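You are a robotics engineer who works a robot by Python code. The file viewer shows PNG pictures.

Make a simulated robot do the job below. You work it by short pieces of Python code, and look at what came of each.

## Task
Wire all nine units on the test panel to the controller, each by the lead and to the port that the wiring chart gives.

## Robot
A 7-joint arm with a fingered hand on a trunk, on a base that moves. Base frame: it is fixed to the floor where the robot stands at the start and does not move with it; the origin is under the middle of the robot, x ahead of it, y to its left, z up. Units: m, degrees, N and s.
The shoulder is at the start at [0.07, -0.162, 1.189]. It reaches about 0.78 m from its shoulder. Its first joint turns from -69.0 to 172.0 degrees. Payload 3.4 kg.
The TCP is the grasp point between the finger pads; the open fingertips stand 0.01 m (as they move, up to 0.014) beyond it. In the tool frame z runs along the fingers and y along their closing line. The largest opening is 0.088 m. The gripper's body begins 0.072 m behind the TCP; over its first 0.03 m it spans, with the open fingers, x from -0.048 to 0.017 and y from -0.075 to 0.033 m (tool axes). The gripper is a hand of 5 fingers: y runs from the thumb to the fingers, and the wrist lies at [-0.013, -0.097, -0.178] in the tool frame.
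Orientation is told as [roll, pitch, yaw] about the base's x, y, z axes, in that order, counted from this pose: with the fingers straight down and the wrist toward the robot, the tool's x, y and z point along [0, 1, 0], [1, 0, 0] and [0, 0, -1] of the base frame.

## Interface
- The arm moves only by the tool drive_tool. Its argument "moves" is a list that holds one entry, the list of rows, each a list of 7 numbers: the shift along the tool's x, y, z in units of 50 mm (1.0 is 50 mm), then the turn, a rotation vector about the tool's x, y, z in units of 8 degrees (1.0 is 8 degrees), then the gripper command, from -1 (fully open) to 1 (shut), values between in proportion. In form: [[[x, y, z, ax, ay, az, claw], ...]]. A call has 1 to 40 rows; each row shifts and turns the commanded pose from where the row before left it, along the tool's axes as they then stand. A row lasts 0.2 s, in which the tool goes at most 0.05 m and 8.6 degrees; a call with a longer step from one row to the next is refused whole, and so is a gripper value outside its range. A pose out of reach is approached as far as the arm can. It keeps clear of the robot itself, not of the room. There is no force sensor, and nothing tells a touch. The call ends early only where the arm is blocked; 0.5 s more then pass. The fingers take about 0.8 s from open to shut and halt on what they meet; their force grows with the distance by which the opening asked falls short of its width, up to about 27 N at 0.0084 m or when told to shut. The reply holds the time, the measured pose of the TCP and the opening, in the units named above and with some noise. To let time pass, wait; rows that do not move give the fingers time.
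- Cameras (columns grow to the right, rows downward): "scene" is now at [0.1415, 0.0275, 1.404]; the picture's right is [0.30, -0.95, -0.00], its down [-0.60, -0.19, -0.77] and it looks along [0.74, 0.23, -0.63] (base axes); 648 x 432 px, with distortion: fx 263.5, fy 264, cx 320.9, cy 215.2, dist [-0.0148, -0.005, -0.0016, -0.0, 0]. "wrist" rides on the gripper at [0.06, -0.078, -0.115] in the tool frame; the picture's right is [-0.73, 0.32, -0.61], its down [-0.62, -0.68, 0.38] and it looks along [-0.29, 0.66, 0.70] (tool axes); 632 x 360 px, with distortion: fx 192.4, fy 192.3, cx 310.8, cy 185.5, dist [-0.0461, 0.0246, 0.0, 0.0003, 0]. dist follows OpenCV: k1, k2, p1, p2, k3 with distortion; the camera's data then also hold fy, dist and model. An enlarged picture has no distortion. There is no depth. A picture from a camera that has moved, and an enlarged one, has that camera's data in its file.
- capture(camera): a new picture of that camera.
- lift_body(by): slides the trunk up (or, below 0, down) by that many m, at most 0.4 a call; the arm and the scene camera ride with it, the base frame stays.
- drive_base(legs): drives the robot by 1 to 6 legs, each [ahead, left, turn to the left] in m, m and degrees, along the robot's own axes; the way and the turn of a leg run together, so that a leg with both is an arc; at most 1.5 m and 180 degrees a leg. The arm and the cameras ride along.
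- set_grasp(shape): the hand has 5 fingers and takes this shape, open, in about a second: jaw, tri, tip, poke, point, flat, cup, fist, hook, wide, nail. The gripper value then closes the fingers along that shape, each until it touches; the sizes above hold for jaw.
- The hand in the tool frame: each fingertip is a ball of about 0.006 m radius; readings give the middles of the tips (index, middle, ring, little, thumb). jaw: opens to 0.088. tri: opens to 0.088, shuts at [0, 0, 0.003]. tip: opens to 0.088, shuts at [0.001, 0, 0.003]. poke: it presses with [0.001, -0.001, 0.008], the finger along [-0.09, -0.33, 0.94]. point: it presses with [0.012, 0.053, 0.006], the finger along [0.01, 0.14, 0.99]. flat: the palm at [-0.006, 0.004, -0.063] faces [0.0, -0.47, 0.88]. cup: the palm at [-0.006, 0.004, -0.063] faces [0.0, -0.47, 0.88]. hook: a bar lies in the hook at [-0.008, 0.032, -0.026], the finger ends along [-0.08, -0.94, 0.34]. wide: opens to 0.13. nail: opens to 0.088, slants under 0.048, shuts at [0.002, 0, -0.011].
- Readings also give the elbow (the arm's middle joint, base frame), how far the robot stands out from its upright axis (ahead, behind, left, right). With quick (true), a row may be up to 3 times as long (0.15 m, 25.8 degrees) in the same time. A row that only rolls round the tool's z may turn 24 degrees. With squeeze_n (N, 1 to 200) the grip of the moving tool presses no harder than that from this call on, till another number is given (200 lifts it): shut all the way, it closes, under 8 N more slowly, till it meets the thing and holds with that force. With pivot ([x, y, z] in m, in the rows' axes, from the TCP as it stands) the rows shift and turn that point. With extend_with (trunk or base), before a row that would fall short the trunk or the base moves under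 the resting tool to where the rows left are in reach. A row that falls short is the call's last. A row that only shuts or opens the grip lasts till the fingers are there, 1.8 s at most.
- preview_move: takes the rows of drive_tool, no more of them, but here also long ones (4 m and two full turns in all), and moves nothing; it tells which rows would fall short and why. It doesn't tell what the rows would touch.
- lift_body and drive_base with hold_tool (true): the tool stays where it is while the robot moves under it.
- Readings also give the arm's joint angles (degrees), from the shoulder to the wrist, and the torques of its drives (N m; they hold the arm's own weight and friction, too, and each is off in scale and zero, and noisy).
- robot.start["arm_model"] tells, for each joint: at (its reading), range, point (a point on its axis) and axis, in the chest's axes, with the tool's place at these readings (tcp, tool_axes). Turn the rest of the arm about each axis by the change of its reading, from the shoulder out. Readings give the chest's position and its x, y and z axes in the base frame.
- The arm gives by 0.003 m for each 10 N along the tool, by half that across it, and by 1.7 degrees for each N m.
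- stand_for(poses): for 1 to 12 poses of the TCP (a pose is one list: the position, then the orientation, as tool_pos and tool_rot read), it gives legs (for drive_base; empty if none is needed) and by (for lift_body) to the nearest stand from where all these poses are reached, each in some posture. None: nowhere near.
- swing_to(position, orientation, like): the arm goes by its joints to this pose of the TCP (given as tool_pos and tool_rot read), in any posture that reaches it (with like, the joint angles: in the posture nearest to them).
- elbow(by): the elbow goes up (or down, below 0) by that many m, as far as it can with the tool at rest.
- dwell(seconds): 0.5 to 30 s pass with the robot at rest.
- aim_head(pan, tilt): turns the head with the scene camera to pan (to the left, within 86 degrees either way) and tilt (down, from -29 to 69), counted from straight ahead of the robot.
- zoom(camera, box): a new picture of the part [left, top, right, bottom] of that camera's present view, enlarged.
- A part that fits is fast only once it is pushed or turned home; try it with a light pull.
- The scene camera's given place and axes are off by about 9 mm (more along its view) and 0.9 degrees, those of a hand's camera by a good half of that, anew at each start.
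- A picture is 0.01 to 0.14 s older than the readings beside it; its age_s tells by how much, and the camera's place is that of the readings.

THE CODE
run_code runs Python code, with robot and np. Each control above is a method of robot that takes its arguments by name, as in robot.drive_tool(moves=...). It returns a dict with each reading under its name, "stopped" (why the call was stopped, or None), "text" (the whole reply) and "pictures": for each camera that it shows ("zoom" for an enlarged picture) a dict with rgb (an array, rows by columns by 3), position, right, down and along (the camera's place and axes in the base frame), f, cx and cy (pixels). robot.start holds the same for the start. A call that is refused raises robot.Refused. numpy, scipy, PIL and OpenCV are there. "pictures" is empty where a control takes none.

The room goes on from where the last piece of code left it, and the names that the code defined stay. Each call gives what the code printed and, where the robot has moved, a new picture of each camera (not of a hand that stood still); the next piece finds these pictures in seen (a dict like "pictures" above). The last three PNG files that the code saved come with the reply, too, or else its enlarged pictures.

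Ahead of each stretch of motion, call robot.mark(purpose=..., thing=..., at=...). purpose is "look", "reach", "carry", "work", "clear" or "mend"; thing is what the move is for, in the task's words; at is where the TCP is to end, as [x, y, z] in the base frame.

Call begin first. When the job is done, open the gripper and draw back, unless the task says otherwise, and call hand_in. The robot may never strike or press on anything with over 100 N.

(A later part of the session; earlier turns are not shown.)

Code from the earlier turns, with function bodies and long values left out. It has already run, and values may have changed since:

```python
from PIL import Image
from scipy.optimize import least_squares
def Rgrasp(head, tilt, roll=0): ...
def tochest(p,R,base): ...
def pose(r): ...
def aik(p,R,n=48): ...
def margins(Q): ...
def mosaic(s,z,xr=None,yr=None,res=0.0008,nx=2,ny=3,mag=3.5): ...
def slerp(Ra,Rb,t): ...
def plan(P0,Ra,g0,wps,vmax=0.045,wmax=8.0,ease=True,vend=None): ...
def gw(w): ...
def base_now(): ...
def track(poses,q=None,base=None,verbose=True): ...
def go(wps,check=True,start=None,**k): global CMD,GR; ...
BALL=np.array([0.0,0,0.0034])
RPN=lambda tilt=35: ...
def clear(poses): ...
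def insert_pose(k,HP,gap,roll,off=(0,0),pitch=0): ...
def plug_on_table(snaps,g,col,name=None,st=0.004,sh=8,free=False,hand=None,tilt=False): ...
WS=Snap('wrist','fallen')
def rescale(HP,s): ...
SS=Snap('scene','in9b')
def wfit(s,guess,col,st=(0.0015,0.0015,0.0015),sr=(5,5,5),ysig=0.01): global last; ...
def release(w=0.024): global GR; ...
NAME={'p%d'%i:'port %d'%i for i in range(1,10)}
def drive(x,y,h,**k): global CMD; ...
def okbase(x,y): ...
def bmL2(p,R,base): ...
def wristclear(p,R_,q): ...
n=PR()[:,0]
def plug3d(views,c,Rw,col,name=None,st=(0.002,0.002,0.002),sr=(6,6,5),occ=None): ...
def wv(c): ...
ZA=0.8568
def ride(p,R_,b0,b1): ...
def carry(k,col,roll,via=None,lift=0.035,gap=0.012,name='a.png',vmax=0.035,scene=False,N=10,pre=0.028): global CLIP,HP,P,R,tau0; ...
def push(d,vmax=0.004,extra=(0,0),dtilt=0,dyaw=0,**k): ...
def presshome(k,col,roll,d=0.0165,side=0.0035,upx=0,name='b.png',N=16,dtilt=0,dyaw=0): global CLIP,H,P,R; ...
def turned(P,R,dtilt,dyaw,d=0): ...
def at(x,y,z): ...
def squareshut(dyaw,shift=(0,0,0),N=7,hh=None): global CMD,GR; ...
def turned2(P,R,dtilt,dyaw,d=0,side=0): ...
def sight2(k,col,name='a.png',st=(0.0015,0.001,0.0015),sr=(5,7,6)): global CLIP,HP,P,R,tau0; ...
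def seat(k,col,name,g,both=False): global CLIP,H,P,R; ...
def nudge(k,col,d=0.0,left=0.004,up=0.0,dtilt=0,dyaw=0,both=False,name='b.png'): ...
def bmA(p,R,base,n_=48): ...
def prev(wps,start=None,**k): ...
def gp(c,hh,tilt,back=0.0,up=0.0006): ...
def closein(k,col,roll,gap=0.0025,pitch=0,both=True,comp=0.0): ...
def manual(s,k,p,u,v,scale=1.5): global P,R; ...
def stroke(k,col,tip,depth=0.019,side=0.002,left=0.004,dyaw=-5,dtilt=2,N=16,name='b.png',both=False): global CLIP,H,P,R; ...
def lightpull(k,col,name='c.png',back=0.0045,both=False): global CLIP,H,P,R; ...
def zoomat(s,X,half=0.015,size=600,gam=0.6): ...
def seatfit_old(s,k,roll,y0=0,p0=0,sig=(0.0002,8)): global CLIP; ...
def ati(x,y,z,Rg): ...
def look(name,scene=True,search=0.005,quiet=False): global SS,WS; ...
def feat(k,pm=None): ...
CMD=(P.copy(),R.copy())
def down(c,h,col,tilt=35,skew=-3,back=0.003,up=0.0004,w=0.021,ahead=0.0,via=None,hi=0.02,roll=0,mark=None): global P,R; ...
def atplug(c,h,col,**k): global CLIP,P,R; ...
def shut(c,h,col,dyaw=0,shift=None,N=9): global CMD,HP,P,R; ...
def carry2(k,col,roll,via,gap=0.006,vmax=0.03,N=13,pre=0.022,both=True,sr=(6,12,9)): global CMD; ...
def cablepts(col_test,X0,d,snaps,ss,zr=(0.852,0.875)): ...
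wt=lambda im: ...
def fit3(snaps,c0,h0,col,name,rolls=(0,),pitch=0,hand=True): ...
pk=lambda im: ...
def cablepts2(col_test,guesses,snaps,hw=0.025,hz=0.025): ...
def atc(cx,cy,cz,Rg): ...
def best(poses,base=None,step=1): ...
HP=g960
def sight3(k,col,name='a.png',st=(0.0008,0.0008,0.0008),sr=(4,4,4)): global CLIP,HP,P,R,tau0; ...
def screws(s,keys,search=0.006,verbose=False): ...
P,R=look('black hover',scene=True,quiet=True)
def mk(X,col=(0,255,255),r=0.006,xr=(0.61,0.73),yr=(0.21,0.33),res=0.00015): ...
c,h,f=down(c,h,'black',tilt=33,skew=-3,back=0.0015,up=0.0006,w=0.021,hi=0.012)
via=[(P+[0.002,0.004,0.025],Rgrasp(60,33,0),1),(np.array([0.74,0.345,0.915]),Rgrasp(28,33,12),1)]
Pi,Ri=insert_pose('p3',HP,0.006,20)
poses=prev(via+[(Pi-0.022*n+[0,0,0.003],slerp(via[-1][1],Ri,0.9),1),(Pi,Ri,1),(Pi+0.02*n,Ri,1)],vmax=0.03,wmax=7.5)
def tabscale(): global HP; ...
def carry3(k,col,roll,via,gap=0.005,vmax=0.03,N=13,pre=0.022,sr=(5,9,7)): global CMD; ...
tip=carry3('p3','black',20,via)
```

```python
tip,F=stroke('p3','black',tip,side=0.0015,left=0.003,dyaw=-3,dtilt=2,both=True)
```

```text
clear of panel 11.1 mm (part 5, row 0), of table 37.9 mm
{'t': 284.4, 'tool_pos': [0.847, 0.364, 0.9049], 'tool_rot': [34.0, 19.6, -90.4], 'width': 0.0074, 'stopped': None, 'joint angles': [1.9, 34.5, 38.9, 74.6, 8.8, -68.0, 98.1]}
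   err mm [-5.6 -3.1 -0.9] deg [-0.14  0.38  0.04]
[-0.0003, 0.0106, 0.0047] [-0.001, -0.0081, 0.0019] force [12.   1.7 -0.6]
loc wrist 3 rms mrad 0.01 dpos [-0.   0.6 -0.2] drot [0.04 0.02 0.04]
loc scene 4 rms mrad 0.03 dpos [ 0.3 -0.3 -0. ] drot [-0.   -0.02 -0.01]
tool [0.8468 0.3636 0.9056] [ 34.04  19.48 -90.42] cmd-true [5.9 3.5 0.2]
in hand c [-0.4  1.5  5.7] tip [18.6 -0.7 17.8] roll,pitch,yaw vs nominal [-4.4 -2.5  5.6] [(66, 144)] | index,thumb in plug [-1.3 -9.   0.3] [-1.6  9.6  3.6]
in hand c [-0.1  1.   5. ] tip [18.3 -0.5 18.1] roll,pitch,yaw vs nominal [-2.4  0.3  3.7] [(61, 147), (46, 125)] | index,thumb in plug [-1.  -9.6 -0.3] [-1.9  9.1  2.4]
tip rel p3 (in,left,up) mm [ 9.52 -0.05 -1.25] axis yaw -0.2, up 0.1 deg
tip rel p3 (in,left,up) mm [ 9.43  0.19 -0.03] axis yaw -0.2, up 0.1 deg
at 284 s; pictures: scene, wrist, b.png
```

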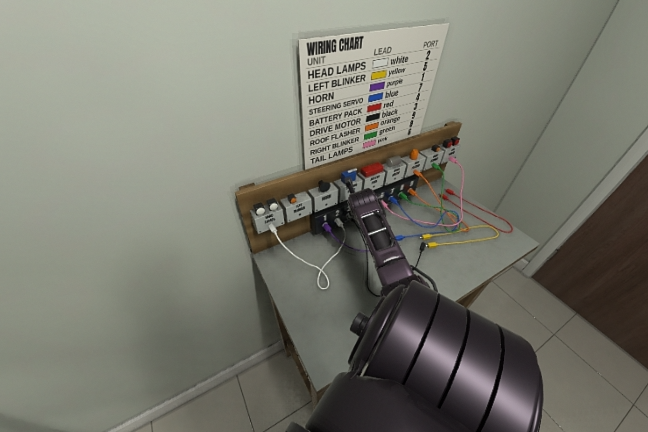

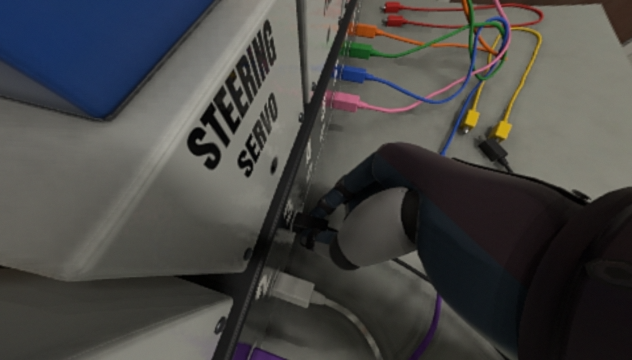

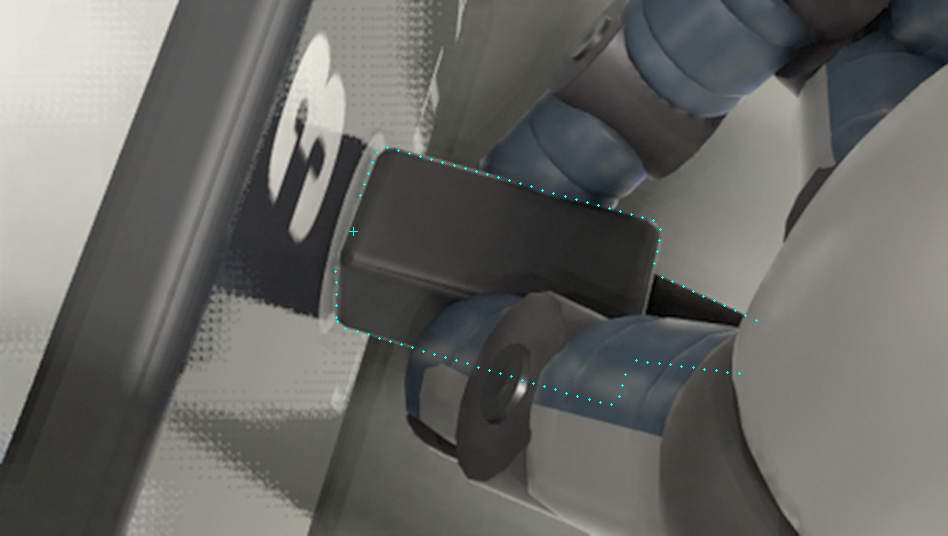

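```python
F=lightpull('p3','black',back=0.0065,both=False)
```

```text
{'t': 285.7, 'tool_pos': [0.8433, 0.3624, 0.9045], 'tool_rot': [34.5, 19.6, -90.0], 'width': 0.0067, 'stopped': None, 'joint angles': [-0.8, 34.5, 39.3, 76.7, 10.3, -67.7, 98.9]}
   err mm [ 2.9  0.2 -1.1] deg [-0.14 -0.09  0.27]
pull force [-4.8 -0.5  0.2] [0.001, 0.0091, 0.0032] [0.0015, -0.0117, 0.0028]
loc wrist 1 rms mrad 0.01 dpos [ 0.9  1.  -0. ] drot [ 0.02 -0.02  0.02]
tool [0.8428 0.3631 0.9054] [ 34.49  19.58 -90.05] cmd-true [-2.4 -0.9  0.2]
in hand c [ 2.7 -0.   7.6] tip [21.8 -1.3 19.8] roll,pitch,yaw vs nominal [-2.  -2.4  3.3] [(69, 146)] | index,thumb in plug [-4.3 -9.   2.5] [-2.9 11.7  3.8]
tip rel p3 (in,left,up) mm [ 9.34  0.18 -0.49] axis yaw -1.3, up 2.8 deg
tip rel p3 (in,left,up) mm [9.25 0.34 0.36] axis yaw -1.3, up 2.8 deg
at 286 s; pictures: scene, wrist, c.png
```

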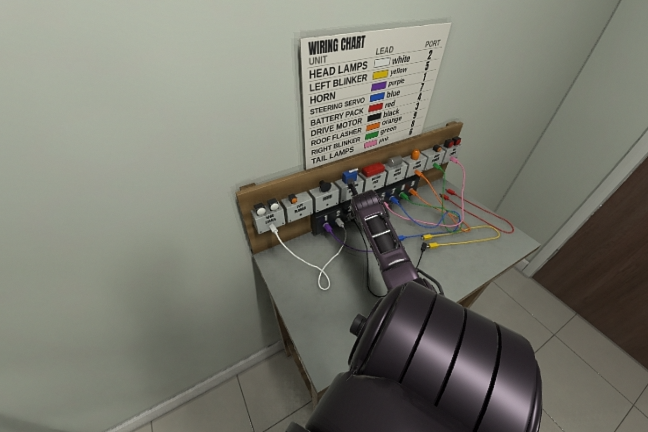

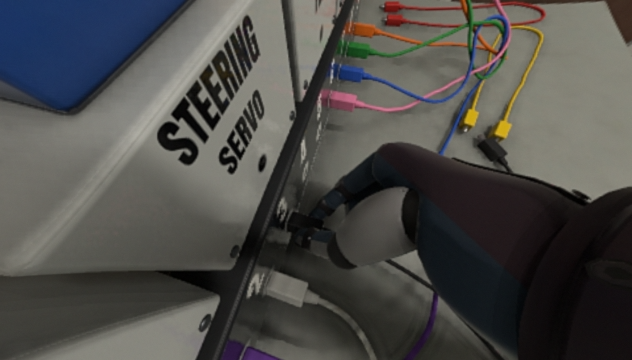

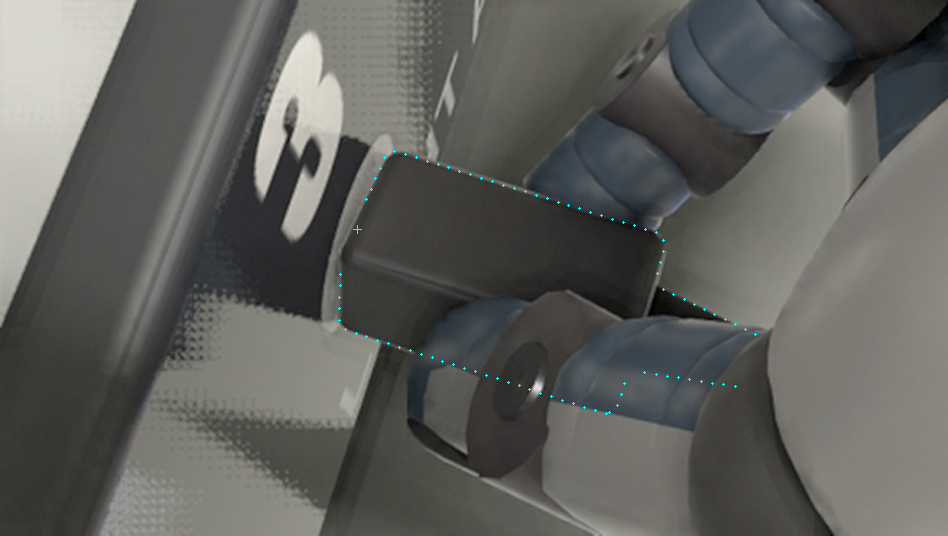

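```python
P1=P-0.03*R[:,2]-0.015*n
for hd,tl in [(100,33),(115,33),(130,33),(130,25),(145,25)]:
    Rg=Rgrasp(hd,tl); Pg=np.array([0.53,0.35,ZA])-Rg@BALL
    print(hd,tl); Q,EL=aik(*tochest(Pg,Rg,base_now()),n=120)
    if len(Q):
        m=margins(Q); m2=np.where(Q[:,5]<0,m,m-100); i=m2.argmax(); print('  ',round(m2[i]),np.round(Q[i]), '| any',round(m.max()),np.round(Q[m.argmax()]))
Rg=Rgrasp(115,30); Pg=np.array([0.54,0.34,ZA])-Rg@BALL
wp=[(P1+[0,0,0.004],R,gw(0.022)),(np.array([0.72,0.34,0.975]),Rgrasp(35,33,10),gw(0.022)),(Pg+[0,0,0.06],Rg,gw(0.022))]
poses=prev(wp,vmax=0.045,wmax=8); clear(poses); o=track(poses)
```

```text
100 33
   14 [-52.  28.  52.  69. 116. -67. -57.] | any 14 [-52.  28.  52.  69. 116. -67. -57.]
115 33
   13 [ -53.   78.  -43.   60. -136.  -68. -119.] | any 13 [ -53.   78.  -43.   60. -136.  -68. -119.]
130 33
   9 [ -44.   77.  -44.   52. -154.  -72. -116.] | any 11 [-54.  72. -24.  52.  13.  70.  70.]
130 25
   16 [ -43.   84.  -57.   65. -137.  -65. -132.] | any 16 [ -43.   84.  -57.   65. -137.  -65. -132.]
145 25
   13 [ -18.   84.  -80.   59. -149.  -68. -133.] | any 15 [-47.  82. -43.  59.  22.  66.  51.]
17 every row is in reach

clear of panel 33.7 mm (part 5, row 0), of table 55.2 mm
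[0.825 0.358 0.922] 10 [ -6.  35.  41.  83.  13. -71. 100.]
[0.796 0.351 0.942] 9 [-17.  37.  44.  92.  21. -72. 100.]
[0.775 0.347 0.955] 15 [-31.  41.  46.  97.  30. -66. 100.]
[0.756 0.343 0.966] 22 [-43.  44.  49. 100.  37. -59.  97.]
[0.738 0.341 0.972] 23 [-43.  39.  54. 102.  41. -58.  82.]
[0.72  0.34  0.975] 23 [-43.  35.  58. 103.  47. -58.  67.]
[0.702 0.34  0.975] 23 [-43.  31.  62. 102.  55. -58.  51.]
[0.683 0.339 0.974] 22 [-44.  30.  65. 101.  64. -58.  37.]
[0.665 0.339 0.973] 21 [-45.  28.  67.  99.  73. -59.  23.]
[0.647 0.339 0.971] 19 [-46.  27.  69.  96.  81. -62.  10.]
[0.629 0.339 0.967] 17 [-48.  28.  69.  93.  89. -64.  -2.]
[0.611 0.339 0.962] 15 [-50.  28.  69.  90.  95. -66. -14.]
[0.594 0.339 0.956] 11 [-52.  29.  68.  86. 101. -70. -25.]
[0.576 0.339 0.947] 9 [-55.  31.  65.  82. 107. -72. -36.]
[0.56  0.338 0.936] 7 [-57.  33.  62.  78. 112. -74. -47.]
[0.547 0.338 0.926] 6 [-58.  35.  59.  75. 115. -75. -55.]
[0.541 0.338 0.92 ] 6 [-59.  36.  56.  73. 118. -75. -60.]
at 286 s; pictures: scene, wrist
```

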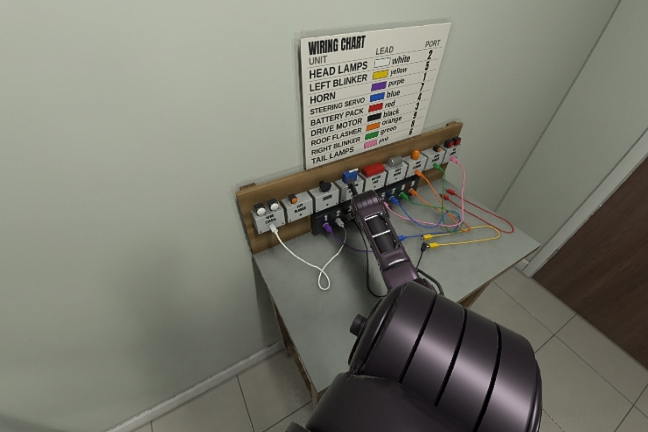

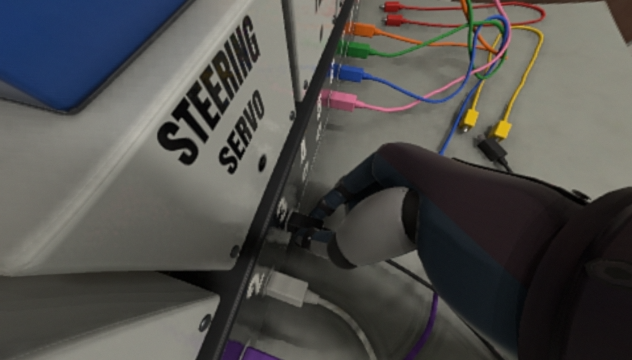

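```python
robot.mark(purpose='clear',thing='black plug in port 3',at=list(map(float,P1)))
release(0.022); P,R=pose(last)
wp=[(P1+[0,0,0.004],R,gw(0.022)),(np.array([0.72,0.34,0.97]),Rgrasp(35,33,10),gw(0.022)),(np.array([0.575,0.335,0.925]),Rgrasp(100,28),gw(0.022))]
robot.mark(purpose='reach',thing='purple lead (free plug)',at=[0.53,0.35,0.86])
go(wp,start=(P,R),vmax=0.045,wmax=8)
P,R=look('purple2 hover',scene=True,quiet=True)
Image.fromarray(mosaic(WS,ZA,(0.44,0.80),(0.1,0.55),res=0.0005)).save('a.png')
```

```text
{'t': 287.0, 'tool_pos': [0.8408, 0.3615, 0.9046], 'tool_rot': [34.3, 19.6, -90.2], 'width': 0.0221, 'stopped': None, 'joint angles': [-0.9, 34.4, 39.4, 76.8, 10.3, -67.9, 98.9]}
{'t': 290.7, 'tool_pos': [0.5734, 0.3346, 0.9244], 'tool_rot': [28.2, -0.1, 9.9], 'width': 0.0221, 'stopped': None, 'joint angles': [-50.5, 29.2, 65.1, 80.5, 102.3, -71.9, -41.4]}
   err mm [-1.6 -0.4 -0.6] deg [ 0.21 -0.06 -0.1 ]
tool [0.5732 0.3353 0.9253] [28.24 -0.19  9.93] cmd-true [ 1.8 -0.3 -0.3]
at 291 s; pictures: scene, wrist, a.png
```

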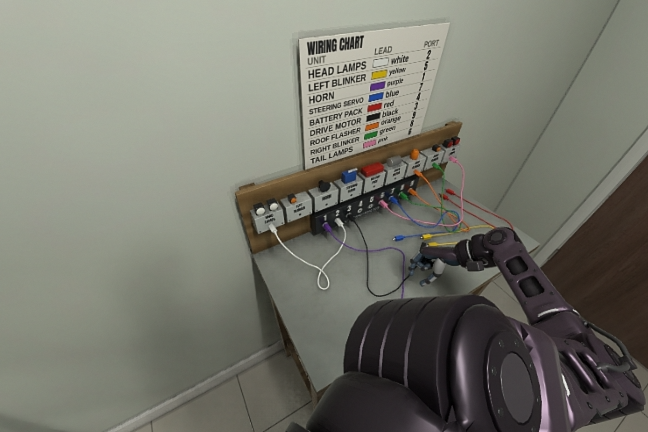

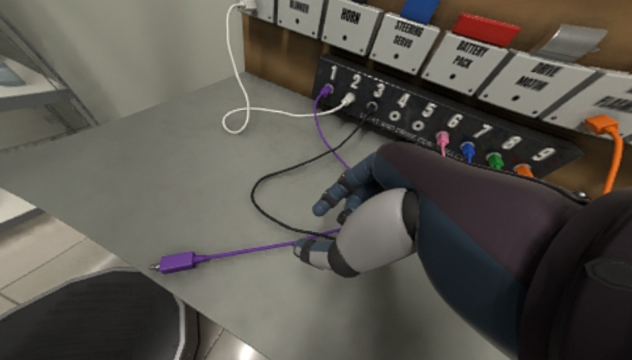

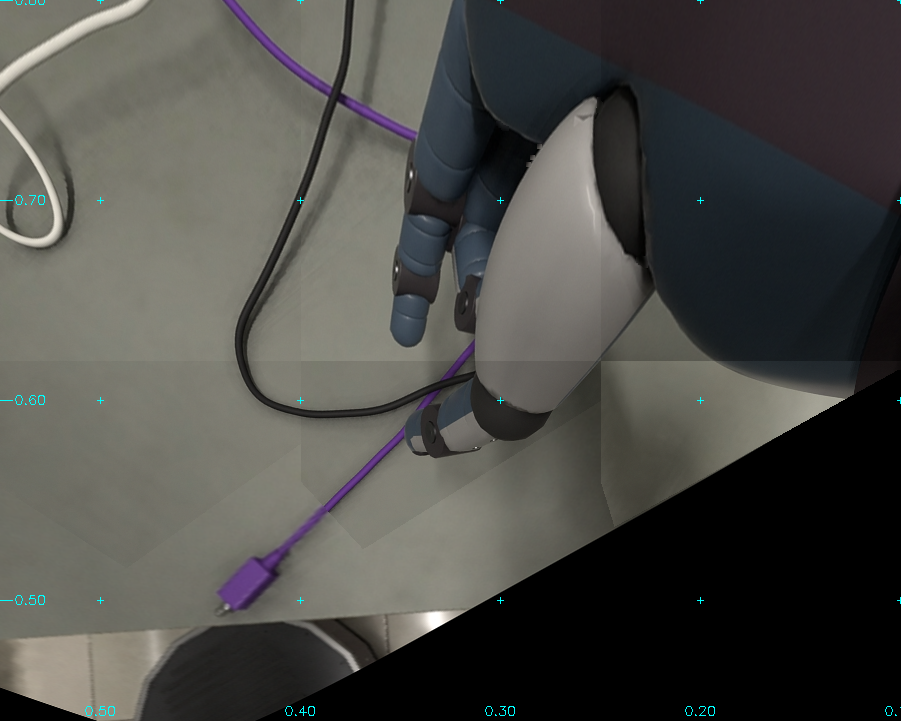

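```python
c,h=plug_on_table([WS],(0.51,0.428,135),'purple','a.png')
cp_,hp_=c.copy(),h
def marg(p,R_,base,fam=True,show_=False):
    Q,EL=aik(*tochest(p,R_,base),n=90)
    if not len(Q): return -99,None
    m=margins(Q); m2=np.where((Q[:,5]<0)&((Q[:,4]>-100)|(not fam)),m,m-100); i=m2.argmax(); return round(m2[i]),np.round(Q[i]).astype(int)
def gpose(c,hd,tl,roll=0):
    Rg=Rgrasp(hd,tl,roll); return np.array([c[0],c[1],ZA])-Rg@BALL,Rg
HPn=(np.array([0.003,-0.001,0.005]),RPN())
b=base_now(); print(b)
for bs in [b,(0.15,0.725,30,b[3]),(0.22,0.65,30,b[3]),(0.15,0.65,30,b[3]),(0.22,0.55,25,b[3]),(0.15,0.55,25,b[3]),(0.22,0.725,45,b[3]),(0.22,0.6,45,b[3]),(0.22,0.725,30,1.38),(0.22,0.62,30,1.38)]:
    print(np.round(bs,2),[marg(*gpose(c,h+sk,tl),bs)[0] for sk,tl in [(-3,33),(-3,25),(-3,18),(-15,25)]],'u3',[marg(*insert_pose('u3',HPn,-0.0098,r),bs)[0] for r in (30,50)],'y1',marg(*gpose((0.708,0.16),73,33),bs)[0],'p5',marg(*insert_pose('p5',HPn,-0.0098,20),bs)[0])
print(marg(*gpose(c,h-3,25),b))
```

```text
plug [0.5083 0.4248 0.8568] [  0.    0.  135.2] [(162, 200)]
(0.2211, 0.7241, 30.2, 1.3001)
[ 0.22  0.72 30.2   1.3 ] [10, 10, 12, 13] u3 [28, 47] y1 -99 p5 50
[ 0.15  0.72 30.    1.3 ] [16, 16, 16, 17] u3 [32, 47] y1 -99 p5 -99
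[ 0.22  0.65 30.    1.3 ] [14, 14, 15, 15] u3 [25, 26] y1 -99 p5 36
[ 0.15  0.65 30.    1.3 ] [20, 20, 20, 20] u3 [30, 35] y1 -99 p5 39
[ 0.22  0.55 25.    1.3 ] [22, 21, 22, 24] u3 [10, 17] y1 37 p5 27
[ 0.15  0.55 25.    1.3 ] [32, 34, 31, 31] u3 [16, 21] y1 42 p5 34
[ 0.22  0.72 45.    1.3 ] [4, 5, 8, 9] u3 [35, 35] y1 -99 p5 37
[ 0.22  0.6  45.    1.3 ] [10, 11, 13, 14] u3 [31, 38] y1 -99 p5 30
[ 0.22  0.72 30.    1.38] [19, 19, 20, 20] u3 [28, 51] y1 -99 p5 -99
[ 0.22  0.62 30.    1.38] [23, 22, 23, 23] u3 [22, 29] y1 -99 p5 41
(10, array([-56,  30,  44,  87, 107, -68, -66]))
at 291 s; pictures: a.png
```

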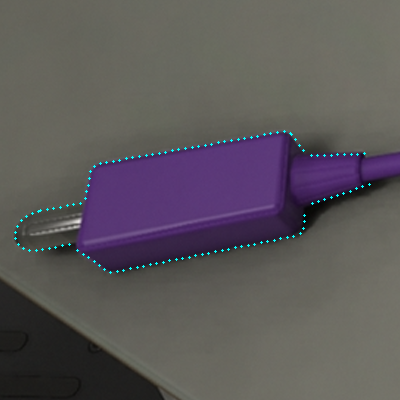

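```python
T={'pur':gpose(c,h-3,33),'u3':insert_pose('u3',HPn,-0.0098,50),'u3pre':insert_pose('u3',HPn,0.03,50),'y1':gpose((0.708,0.16),73,33),'p5':insert_pose('p5',HPn,-0.0098,20),'p4':insert_pose('p4',HPn,-0.0098,20),'u4':insert_pose('u4',HPn,-0.0098,40),'u5':insert_pose('u5',HPn,-0.0098,40),'u6':insert_pose('u6',HPn,-0.0098,40),'u2':insert_pose('u2',HPn,-0.0098,55),'bl2':gpose((0.742,0.245),72,30),'red':gpose((0.836,-0.035),25,33)}
print(list(T))
for bs in [(0.15,0.55,25),(0.17,0.57,25),(0.15,0.57,30),(0.17,0.57,33),(0.15,0.53,33),(0.13,0.53,33),(0.17,0.59,28),(0.15,0.5,35),(0.18,0.5,35)]:
    print(bs,[marg(*T[k],(*bs,1.30))[0] for k in T])
```

```text
['pur', 'u3', 'u3pre', 'y1', 'p5', 'p4', 'u4', 'u5', 'u6', 'u2', 'bl2', 'red']
(0.15, 0.55, 25) [32, 21, 19, 42, 34, 28, 28, 41, 39, 15, 56, -99]
(0.17, 0.57, 25) [27, 22, 20, 40, 34, 28, 28, 42, 43, 15, 50, -99]
(0.15, 0.57, 30) [25, 25, 22, 27, 40, 34, 28, 45, 31, 20, 48, -99]
(0.17, 0.57, 33) [20, 24, 20, 35, 38, 34, 27, 44, 44, 21, 54, -99]
(0.15, 0.53, 33) [25, 25, 23, 41, 37, 32, 29, 38, 46, 19, 54, -99]
(0.13, 0.53, 33) [28, 26, 24, 40, 40, 34, 30, 43, 35, 21, 53, -99]
(0.17, 0.59, 28) [22, 23, 21, 24, 38, 33, 29, 46, 36, 20, 47, -99]
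(0.15, 0.5, 35) [26, 25, 22, 43, 35, 30, 29, 32, 47, 19, 45, -99]
(0.18, 0.5, 35) [23, 23, 20, 42, 32, 27, 27, 28, 52, 16, 41, -99]
at 291 s; pictures: none, as the robot has not moved
```

```python
robot.mark(purpose='reach',thing='purple lead (free plug)',at=[0.508,0.425,0.86])
drive(0.15,0.54,32,hold_tool=True)
P,R=look('S6',scene=True,search=0.012,quiet=False)
c,h=plug_on_table([WS],(0.5083,0.4248,135),'purple','a.png',st=0.006)
print(last['joint angles'],last['head pan, tilt'])
```

```text
{'t': 295.4, 'tool_pos': [0.573, 0.3342, 0.9254], 'tool_rot': [28.3, 0.0, 10.0], 'width': 0.0221, 'stopped': None, 'joint angles': [-42.4, 26.0, 45.9, 112.2, 75.2, -56.5, -3.1]}
base [0.1474, 0.5367, 31.8]
loc wrist 7 rms mrad 0.21 dpos [-0.  -0.2  0.5] drot [ 0.02 -0.03 -0.02]
loc scene 7 rms mrad 0.08 dpos [ 0.4 -0.2 -0.1] drot [-0.01 -0.01 -0.02]
tool [0.5731 0.3346 0.9253] [28.27 -0.06 10.11] cmd-true [-0.1 -0.4  0.1]
plug [0.5085 0.4248 0.8568] [  0.    0.  135.1] [(167, 199)]
[-42.4, 26.0, 45.9, 112.2, 75.2, -56.5, -3.1] [-55.1, 43.9]
at 295 s; pictures: scene, wrist, a.png
```

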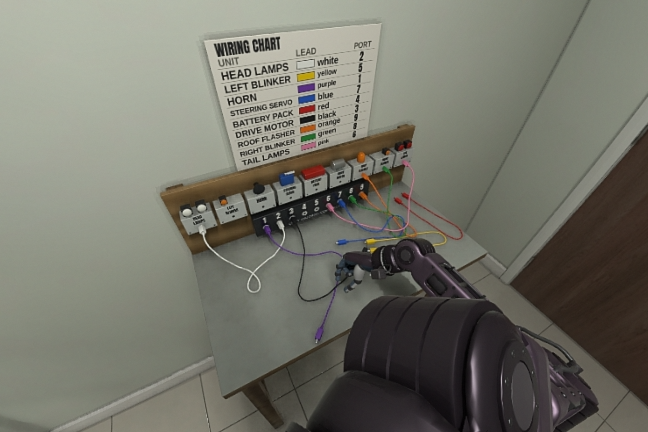

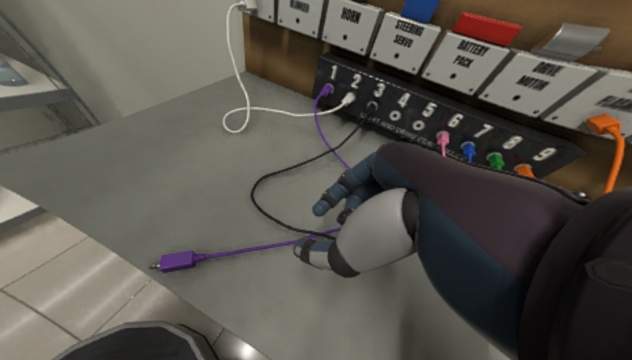

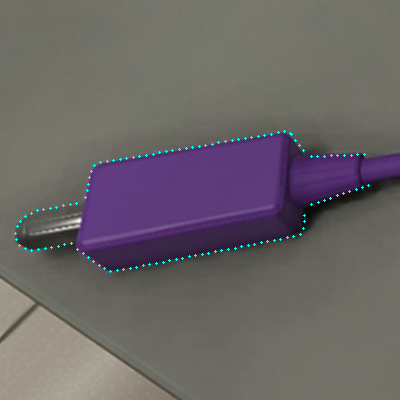

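```python
c,h=plug_on_table([WS,SS],(c[0],c[1],h),'purple','c.png',free=True,tilt=True)
c,h,f=down(c,h,'purple',tilt=33,skew=-3,back=0.003,hi=0.022,mark='purple lead (free plug)')
```

```text
plug [0.5085 0.4251 0.8561] [  0.5   0.4 134.9] [(173, 200), (171, 175)]
clear of panel 254.7 mm (part 3, row 0), of table 3.8 mm
{'t': 297.3, 'tool_pos': [0.5122, 0.4217, 0.8596], 'tool_rot': [32.9, -0.1, 42.0], 'width': 0.0214, 'stopped': None, 'joint angles': [-35.7, 29.1, 26.9, 102.7, 86.5, -62.9, -31.7]}
   err mm [ 0.4  0.1 -0.5] deg [-0.01 -0.14  0.07]
tool [0.5131 0.4214 0.8611] [32.95 -0.18 42.14] cmd-true [-1.3  0.2 -1.1]
plug [0.5089 0.425  0.8568] [  0.    0.  135.6] [(124, 178)]
index,thumb [[ -4.7 -17.4   1.6]
 [ -1.1  17.4   2.5]] skew -3.5
at 297 s; pictures: scene, wrist, c.png, a.png, b.png
```

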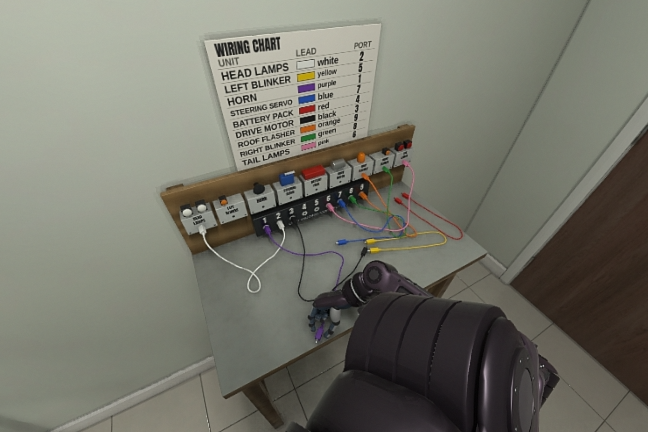

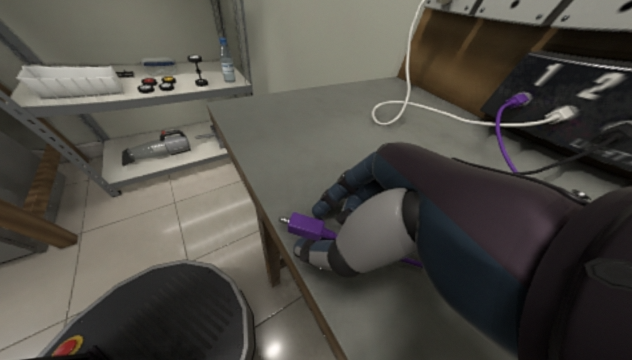

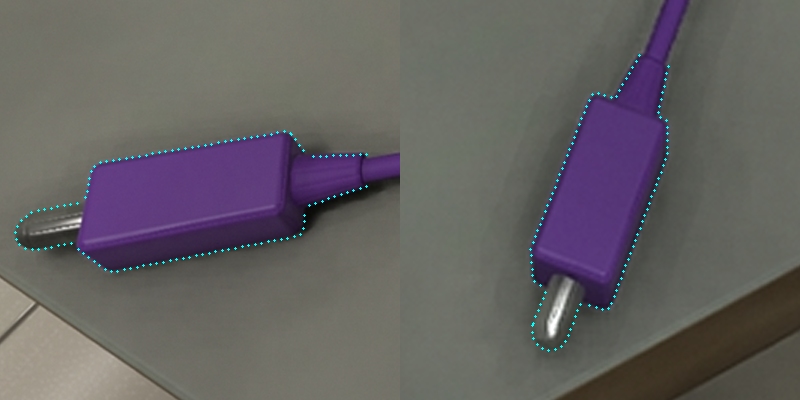

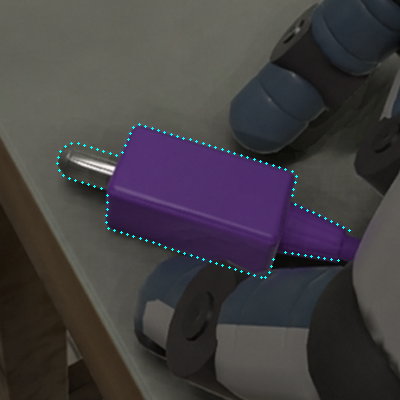

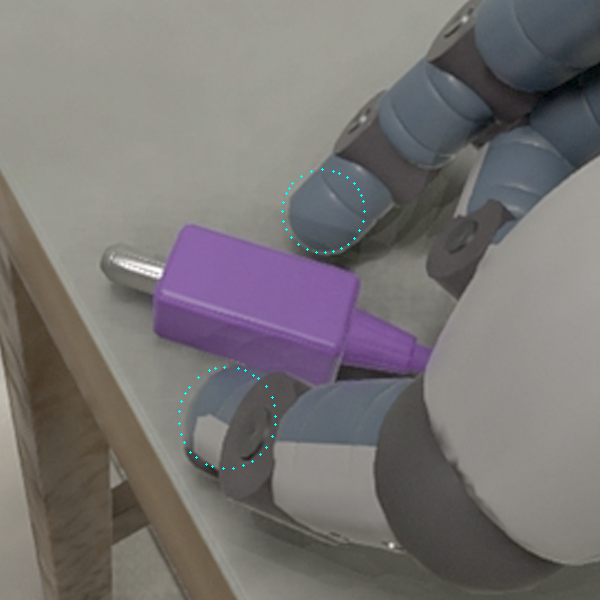

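```python
shut(c,h,'purple',shift=(0,0,-0.0008)); tabscale()
via=[(P+[0.012,0.012,0.025],Rgrasp(122,33,0),1),(np.array([0.60,0.485,0.925]),Rgrasp(75,33,10),1),(np.array([0.72,0.475,0.985]),Rgrasp(25,33,35),1)]
Pi,Ri=insert_pose('u3',HP,0.005,50)
poses=prev(via+[(Pi-0.022*n+[0,0,0.003],slerp(via[-1][1],Ri,0.9),1),(Pi,Ri,1),(Pi+0.02*n,Ri,1)],vmax=0.03,wmax=7.5); clear(poses); o=track(poses)
```

```text
{'t': 298.2, 'tool_pos': [0.512, 0.4216, 0.8598], 'tool_rot': [32.9, 0.0, 42.1], 'width': 0.0052, 'stopped': None, 'joint angles': [-35.8, 29.1, 26.9, 102.8, 86.4, -62.9, -31.6]}
[-0.0001, 0.0102, 0.0046] [0.001, -0.0117, 0.0039]
tool [0.5128 0.4213 0.8612] [32.91 -0.13 42.15] cmd-true [-1.   0.3 -1.9]
in hand c [ 2.1 -0.7  6.8] tip [20.9 -1.9 19.4] roll,pitch,yaw vs nominal [-2.7 -1.   3. ] [(95, 179)] | index,thumb in plug [ -3.6 -10.7   0.1] [-2.  11.1  2.3]
plug at [0.5087 0.4249 0.8566]
scale 0.9987580457822934 [ 2.2 -0.8  6.6]
22 every row is in reach

clear of panel 17.9 mm (part 0, row 21), of table 16.3 mm
[0.517 0.426 0.872] 25 [-39.  32.  25. 106.  87. -56. -26.]
[0.526 0.435 0.888] 26 [-39.  29.  28. 112.  80. -55. -15.]
[0.536 0.444 0.896] 27 [-39.  28.  27. 116.  73. -53.  -3.]
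[0.547 0.454 0.902] 25 [-38.  27.  26. 119.  64. -52.  11.]
[0.558 0.464 0.907] 22 [-36.  26.  24. 122.  54. -52.  24.]
[0.569 0.473 0.912] 20 [-33.  26.  22. 124.  45. -54.  37.]
[0.581 0.481 0.917] 18 [-31.  25.  20. 126.  36. -57.  49.]
[0.594 0.484 0.922] 17 [-28.  25.  18. 127.  29. -62.  60.]
[0.607 0.485 0.929] 16 [-26.  28.  16. 127.  25. -65.  71.]
[0.62  0.485 0.937] 12 [-23.  31.  14. 127.  24. -69.  81.]
[0.635 0.484 0.946] 11 [-22.  39.  10. 126.  25. -70.  97.]
[0.649 0.483 0.956] 10 [-19.  48.   6. 125.  27. -71. 111.]
[0.665 0.481 0.965] 9 [-16.  54.   2. 124.  30. -72. 122.]
[0.681 0.48  0.974] 9 [-11.  60.  -3. 121.  34. -72. 133.]
[0.699 0.478 0.98 ] 8 [ -5.  63.  -8. 118.  38. -73. 140.]
[0.717 0.475 0.985] 7 [  1.  64. -12. 114.  42. -74. 145.]
[0.737 0.469 0.987] 9 [  5.  65. -14. 110.  45. -72. 149.]
[0.76  0.456 0.989] 12 [  8.  66. -16. 104.  49. -69. 152.]
[0.784 0.445 0.991] 13 [ 12.  65. -16.  98.  52. -68. 153.]
[0.811 0.442 0.99 ] 14 [ 19.  64. -21.  90.  54. -67. 154.]
[0.832 0.443 0.988] 16 [ 26.  63. -28.  84.  56. -65. 153.]
[0.844 0.444 0.988] 17 [ 31.  62. -32.  80.  58. -64. 151.]
at 298 s; pictures: scene, wrist, a.png
```

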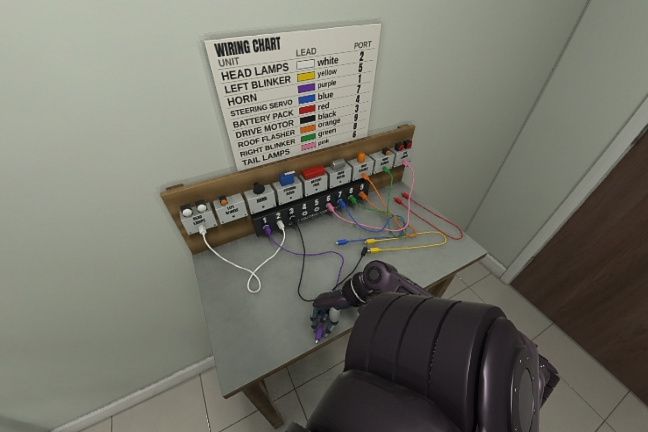

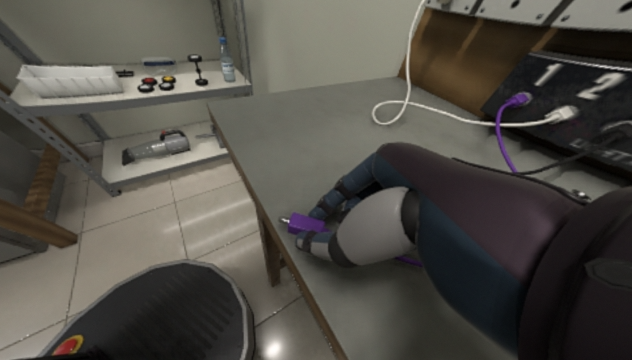

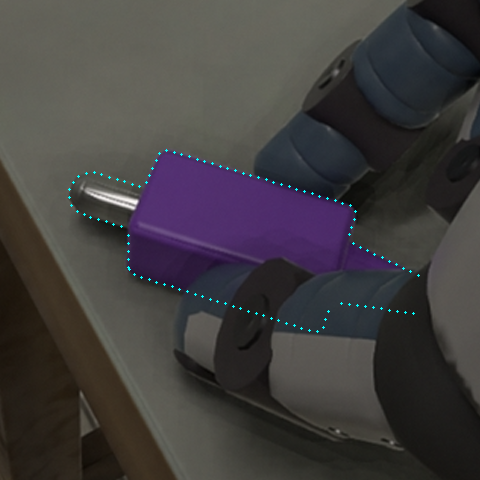

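```python
via[2]=(np.array([0.72,0.468,0.98]),Rgrasp(30,33,42),1)
tip=carry3('u3','purple',50,via)
```

```text
clear of panel 37.9 mm (part 0, row 20), of table 15.6 mm
{'t': 303.5, 'tool_pos': [0.8247, 0.4433, 0.9863], 'tool_rot': [29.8, 49.8, -91.7], 'width': 0.0082, 'stopped': None, 'joint angles': [17.9, 55.4, -10.4, 87.0, 48.7, -73.9, 148.3]}
   err mm [ 0.8  0.4 -1.6] deg [-0.09  0.38 -0.23]
[0.0007, 0.0107, 0.0036] [0.0017, -0.0111, 0.0029]
loc wrist 3 rms mrad 0.17 dpos [ 0.8  0.4 -0.2] drot [ 0.07 -0.03 -0.08]
loc scene 4 rms mrad 0.07 dpos [ 0.3 -0.2 -0.1] drot [-0.01 -0.01 -0.01]
tool [0.8247 0.4417 0.9865] [ 29.88  49.74 -91.69] cmd-true [-0.8  1.1  1.4]
in hand c [ 2.6 -0.6  6. ] tip [21.7 -0.8 18.1] roll,pitch,yaw vs nominal [-2.3 -2.7  0.5] [(91, 179), (33, 122)] | index,thumb in plug [ -3.  -11.3   0.6] [-2.3 10.4  2.6]
tip rel u3 (in,left,up) mm [-4.37 -3.14 -1.53] axis yaw -3.2, up -1.1 deg
at 306 s; pictures: scene, wrist, a.png
```

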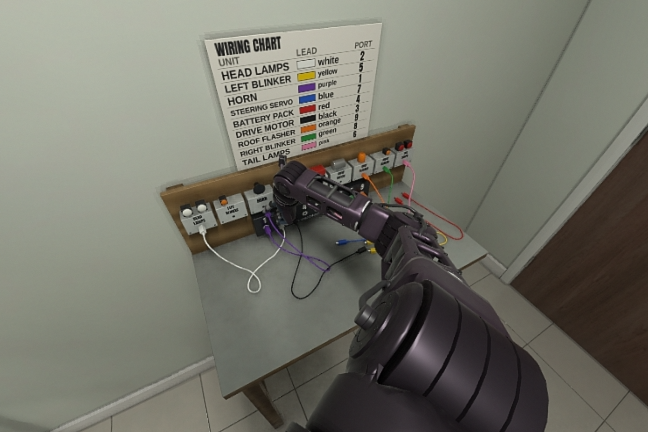

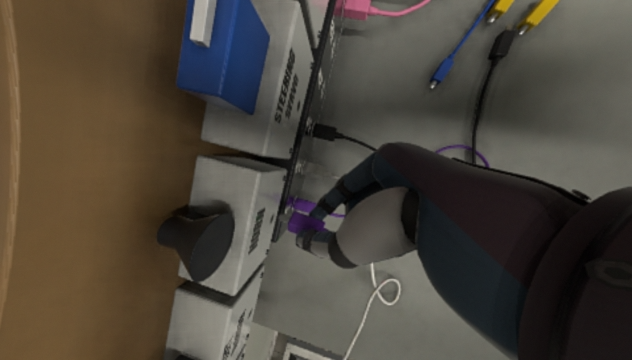

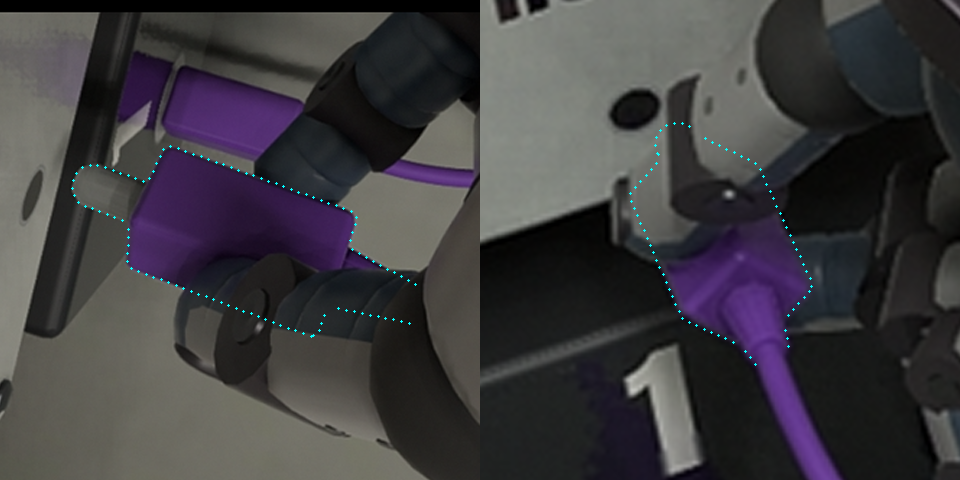

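```python
def closein3(k,col,roll,gap=0.0025,pitch=0):
    Pa,Ra=insert_pose(k,HP,gap,roll,pitch=pitch)
    robot.mark(purpose='work',thing='%s lead into %s'%(col,NAME[k]),at=list(map(float,Pa+(gap+0.0096)*n)))
    clear([(Pa+0.014*n,Ra)])
    go([(Pa,Ra,1)],start=(P,R),vmax=0.006,wmax=4)
    return sight3(k,col)
tip=closein3('u3','purple',50)
```

```text
clear of panel 19.6 mm (part 0, row 0), of table 110.4 mm
{'t': 306.3, 'tool_pos': [0.8264, 0.444, 0.9869], 'tool_rot': [31.5, 49.8, -87.3], 'width': 0.0082, 'stopped': None, 'joint angles': [17.7, 55.7, -10.2, 86.4, 49.9, -72.0, 144.7]}
   err mm [-0.2  0.6 -0.5] deg [-0.2   0.08 -0.09]
[0.0007, 0.0107, 0.0036] [0.0017, -0.0111, 0.0029]
loc wrist 5 rms mrad 0.15 dpos [-0.2 -0.1 -1.1] drot [ 0.01 -0.03 -0.07]
loc scene 3 rms mrad 0.05 dpos [ 0.2 -0.2  0.1] drot [-0.02 -0.01 -0.01]
tool [0.8263 0.4436 0.9872] [ 31.44  49.85 -87.48] cmd-true [ 0.3 -0.2  0.2]
in hand c [ 2.6 -0.7  6. ] tip [21.8 -0.7 18. ] roll,pitch,yaw vs nominal [-1.9 -3.   0.2] [(95, 179), (35, 122)] | index,thumb in plug [ -2.9 -11.4   0.7] [-2.4 10.4  2.5]
tip rel u3 (in,left,up) mm [-2.73 -0.   -0.27] axis yaw -0.6, up -0.2 deg
at 309 s; pictures: scene, wrist, a.png
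```

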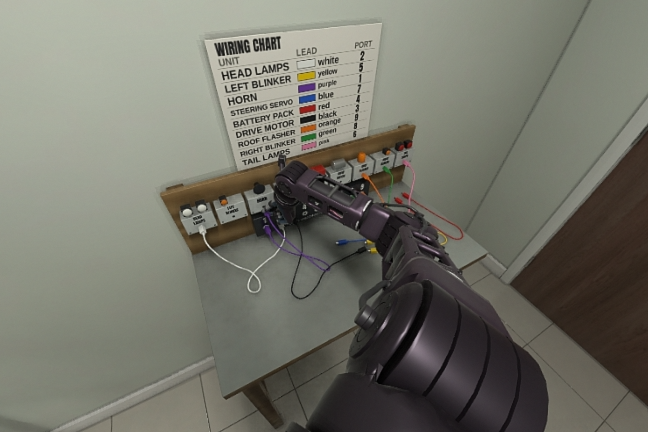

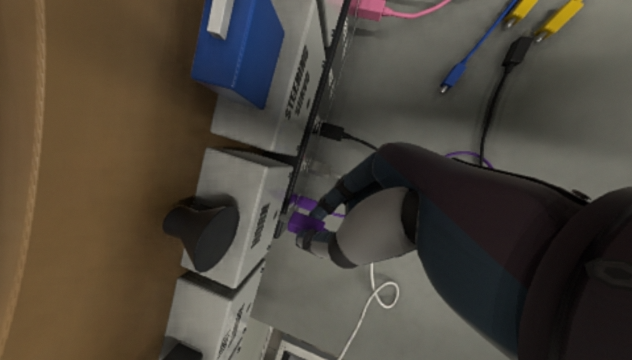

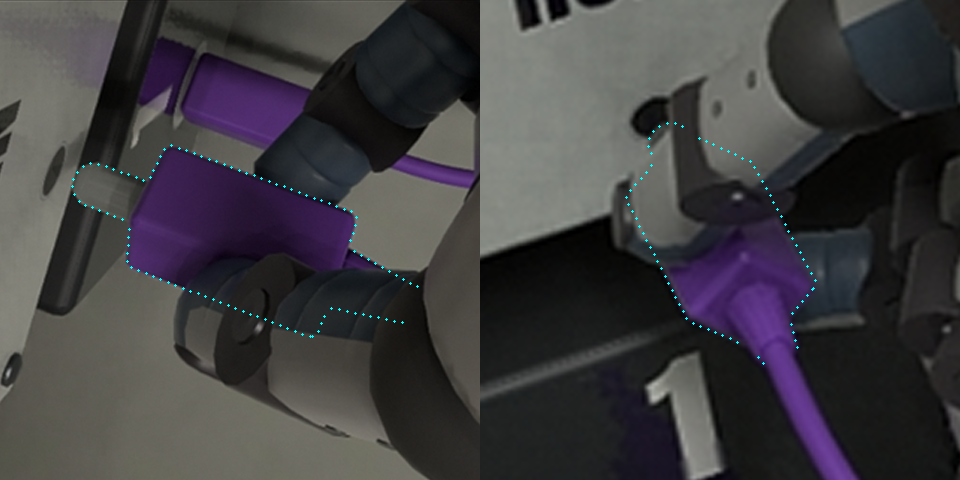

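```python
tip,F=stroke('u3','purple',tip,side=0.004,left=0.0008,dyaw=-3,dtilt=2,both=False)
```

```text
clear of panel 20.3 mm (part 0, row 0), of table 111.6 mm
{'t': 311.4, 'tool_pos': [0.8426, 0.4456, 0.9906], 'tool_rot': [30.1, 49.7, -91.6], 'width': 0.0077, 'stopped': None, 'joint angles': [25.0, 55.3, -16.4, 80.8, 50.1, -72.3, 146.6]}
   err mm [-5.3 -2.4 -0.1] deg [-0.19 -0.01  0.14]
[0.0007, 0.0107, 0.0036] [-0.0005, -0.0096, 0.002] force [10.6  3.2  1.3]
loc wrist 2 rms mrad 0.02 dpos [-0.5  0.1  0.5] drot [ 0.04  0.03 -0.1 ]
tool [0.8431 0.4453 0.9905] [ 29.88  49.69 -91.69] cmd-true [4.9 2.7 0.2]
in hand c [-2.3  0.9  3.9] tip [16.4  0.8 16.8] roll,pitch,yaw vs nominal [-4.4 -0.5  0.1] [(51, 146)] | index,thumb in plug [  2.2 -10.    1.2] [ 0.4 10.2  3.4]
tip rel u3 (in,left,up) mm [ 8.92 -0.23  0.27] axis yaw -1.8, up -2.9 deg
tip rel u3 (in,left,up) mm [ 8.95 -0.01 -0.35] axis yaw -1.8, up -2.9 deg
at 311 s; pictures: scene, wrist, b.png
```

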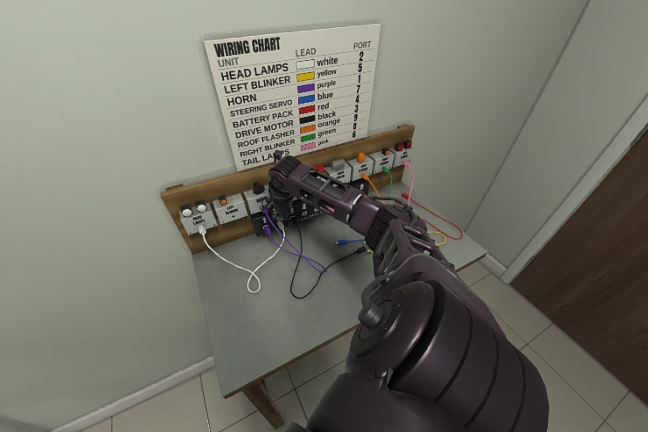

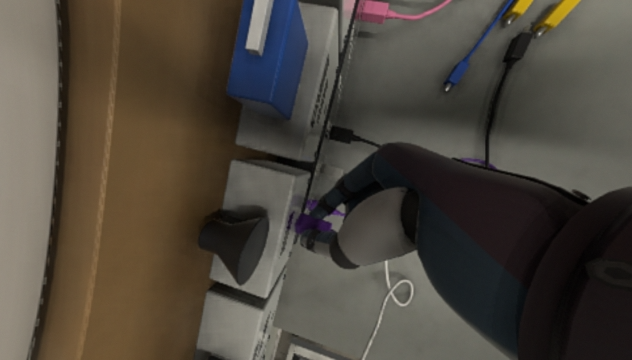

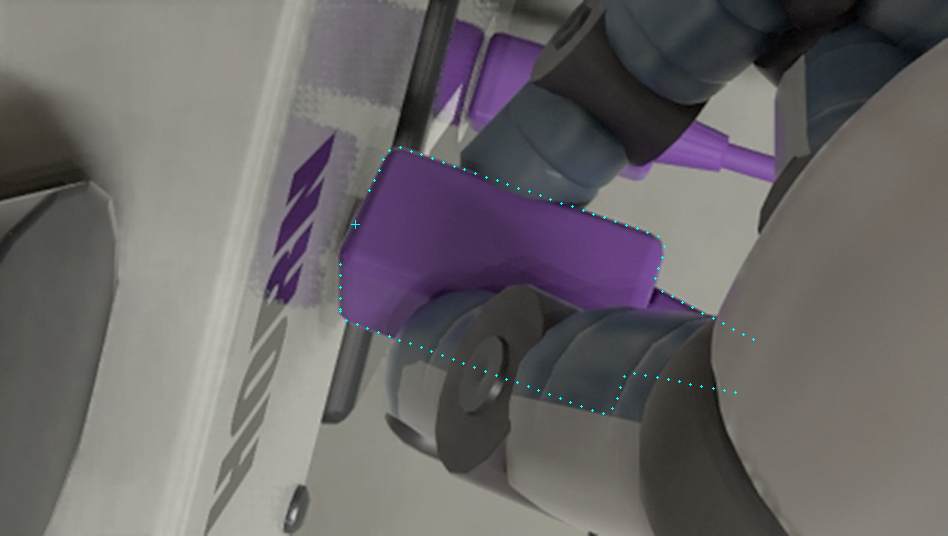

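```python
tip,F=nudge('u3','purple',d=0.0025,left=-0.0005,up=-0.001,dtilt=1.5,dyaw=0)
```

```text
{'t': 312.1, 'tool_pos': [0.8437, 0.4463, 0.9891], 'tool_rot': [31.2, 49.8, -92.1], 'width': 0.0077, 'stopped': None, 'joint angles': [24.6, 55.0, -16.3, 81.2, 48.6, -71.8, 148.5]}
   err mm [-6.7 -1.4 -0.6] deg [-0.17  0.24 -0.05]
[-0.0006, 0.0106, 0.0026] [-0.0009, -0.0087, 0.0017] force [12.8  2.1  1.8]
loc wrist 2 rms mrad 0.02 dpos [-0.6  0.1 -0.7] drot [ 0.01  0.04 -0.17]
tool [0.8442 0.4453 0.9899] [ 31.13  49.71 -92.14] cmd-true [ 6.2  2.3 -0.2]
in hand c [-2.8  1.2  4. ] tip [15.8  0.4 16.8] roll,pitch,yaw vs nominal [-4.4 -0.4  1.9] [(55, 146)] | index,thumb in plug [ 0.8 -9.6  1.6] [0.6 9.6 3.7]
tip rel u3 (in,left,up) mm [ 9.73 -0.25  0.11] axis yaw -2.0, up -0.8 deg
tip rel u3 (in,left,up) mm [ 9.74 -0.19 -0.07] axis yaw -2.0, up -0.8 deg
at 312 s; pictures: scene, wrist, b.png
```

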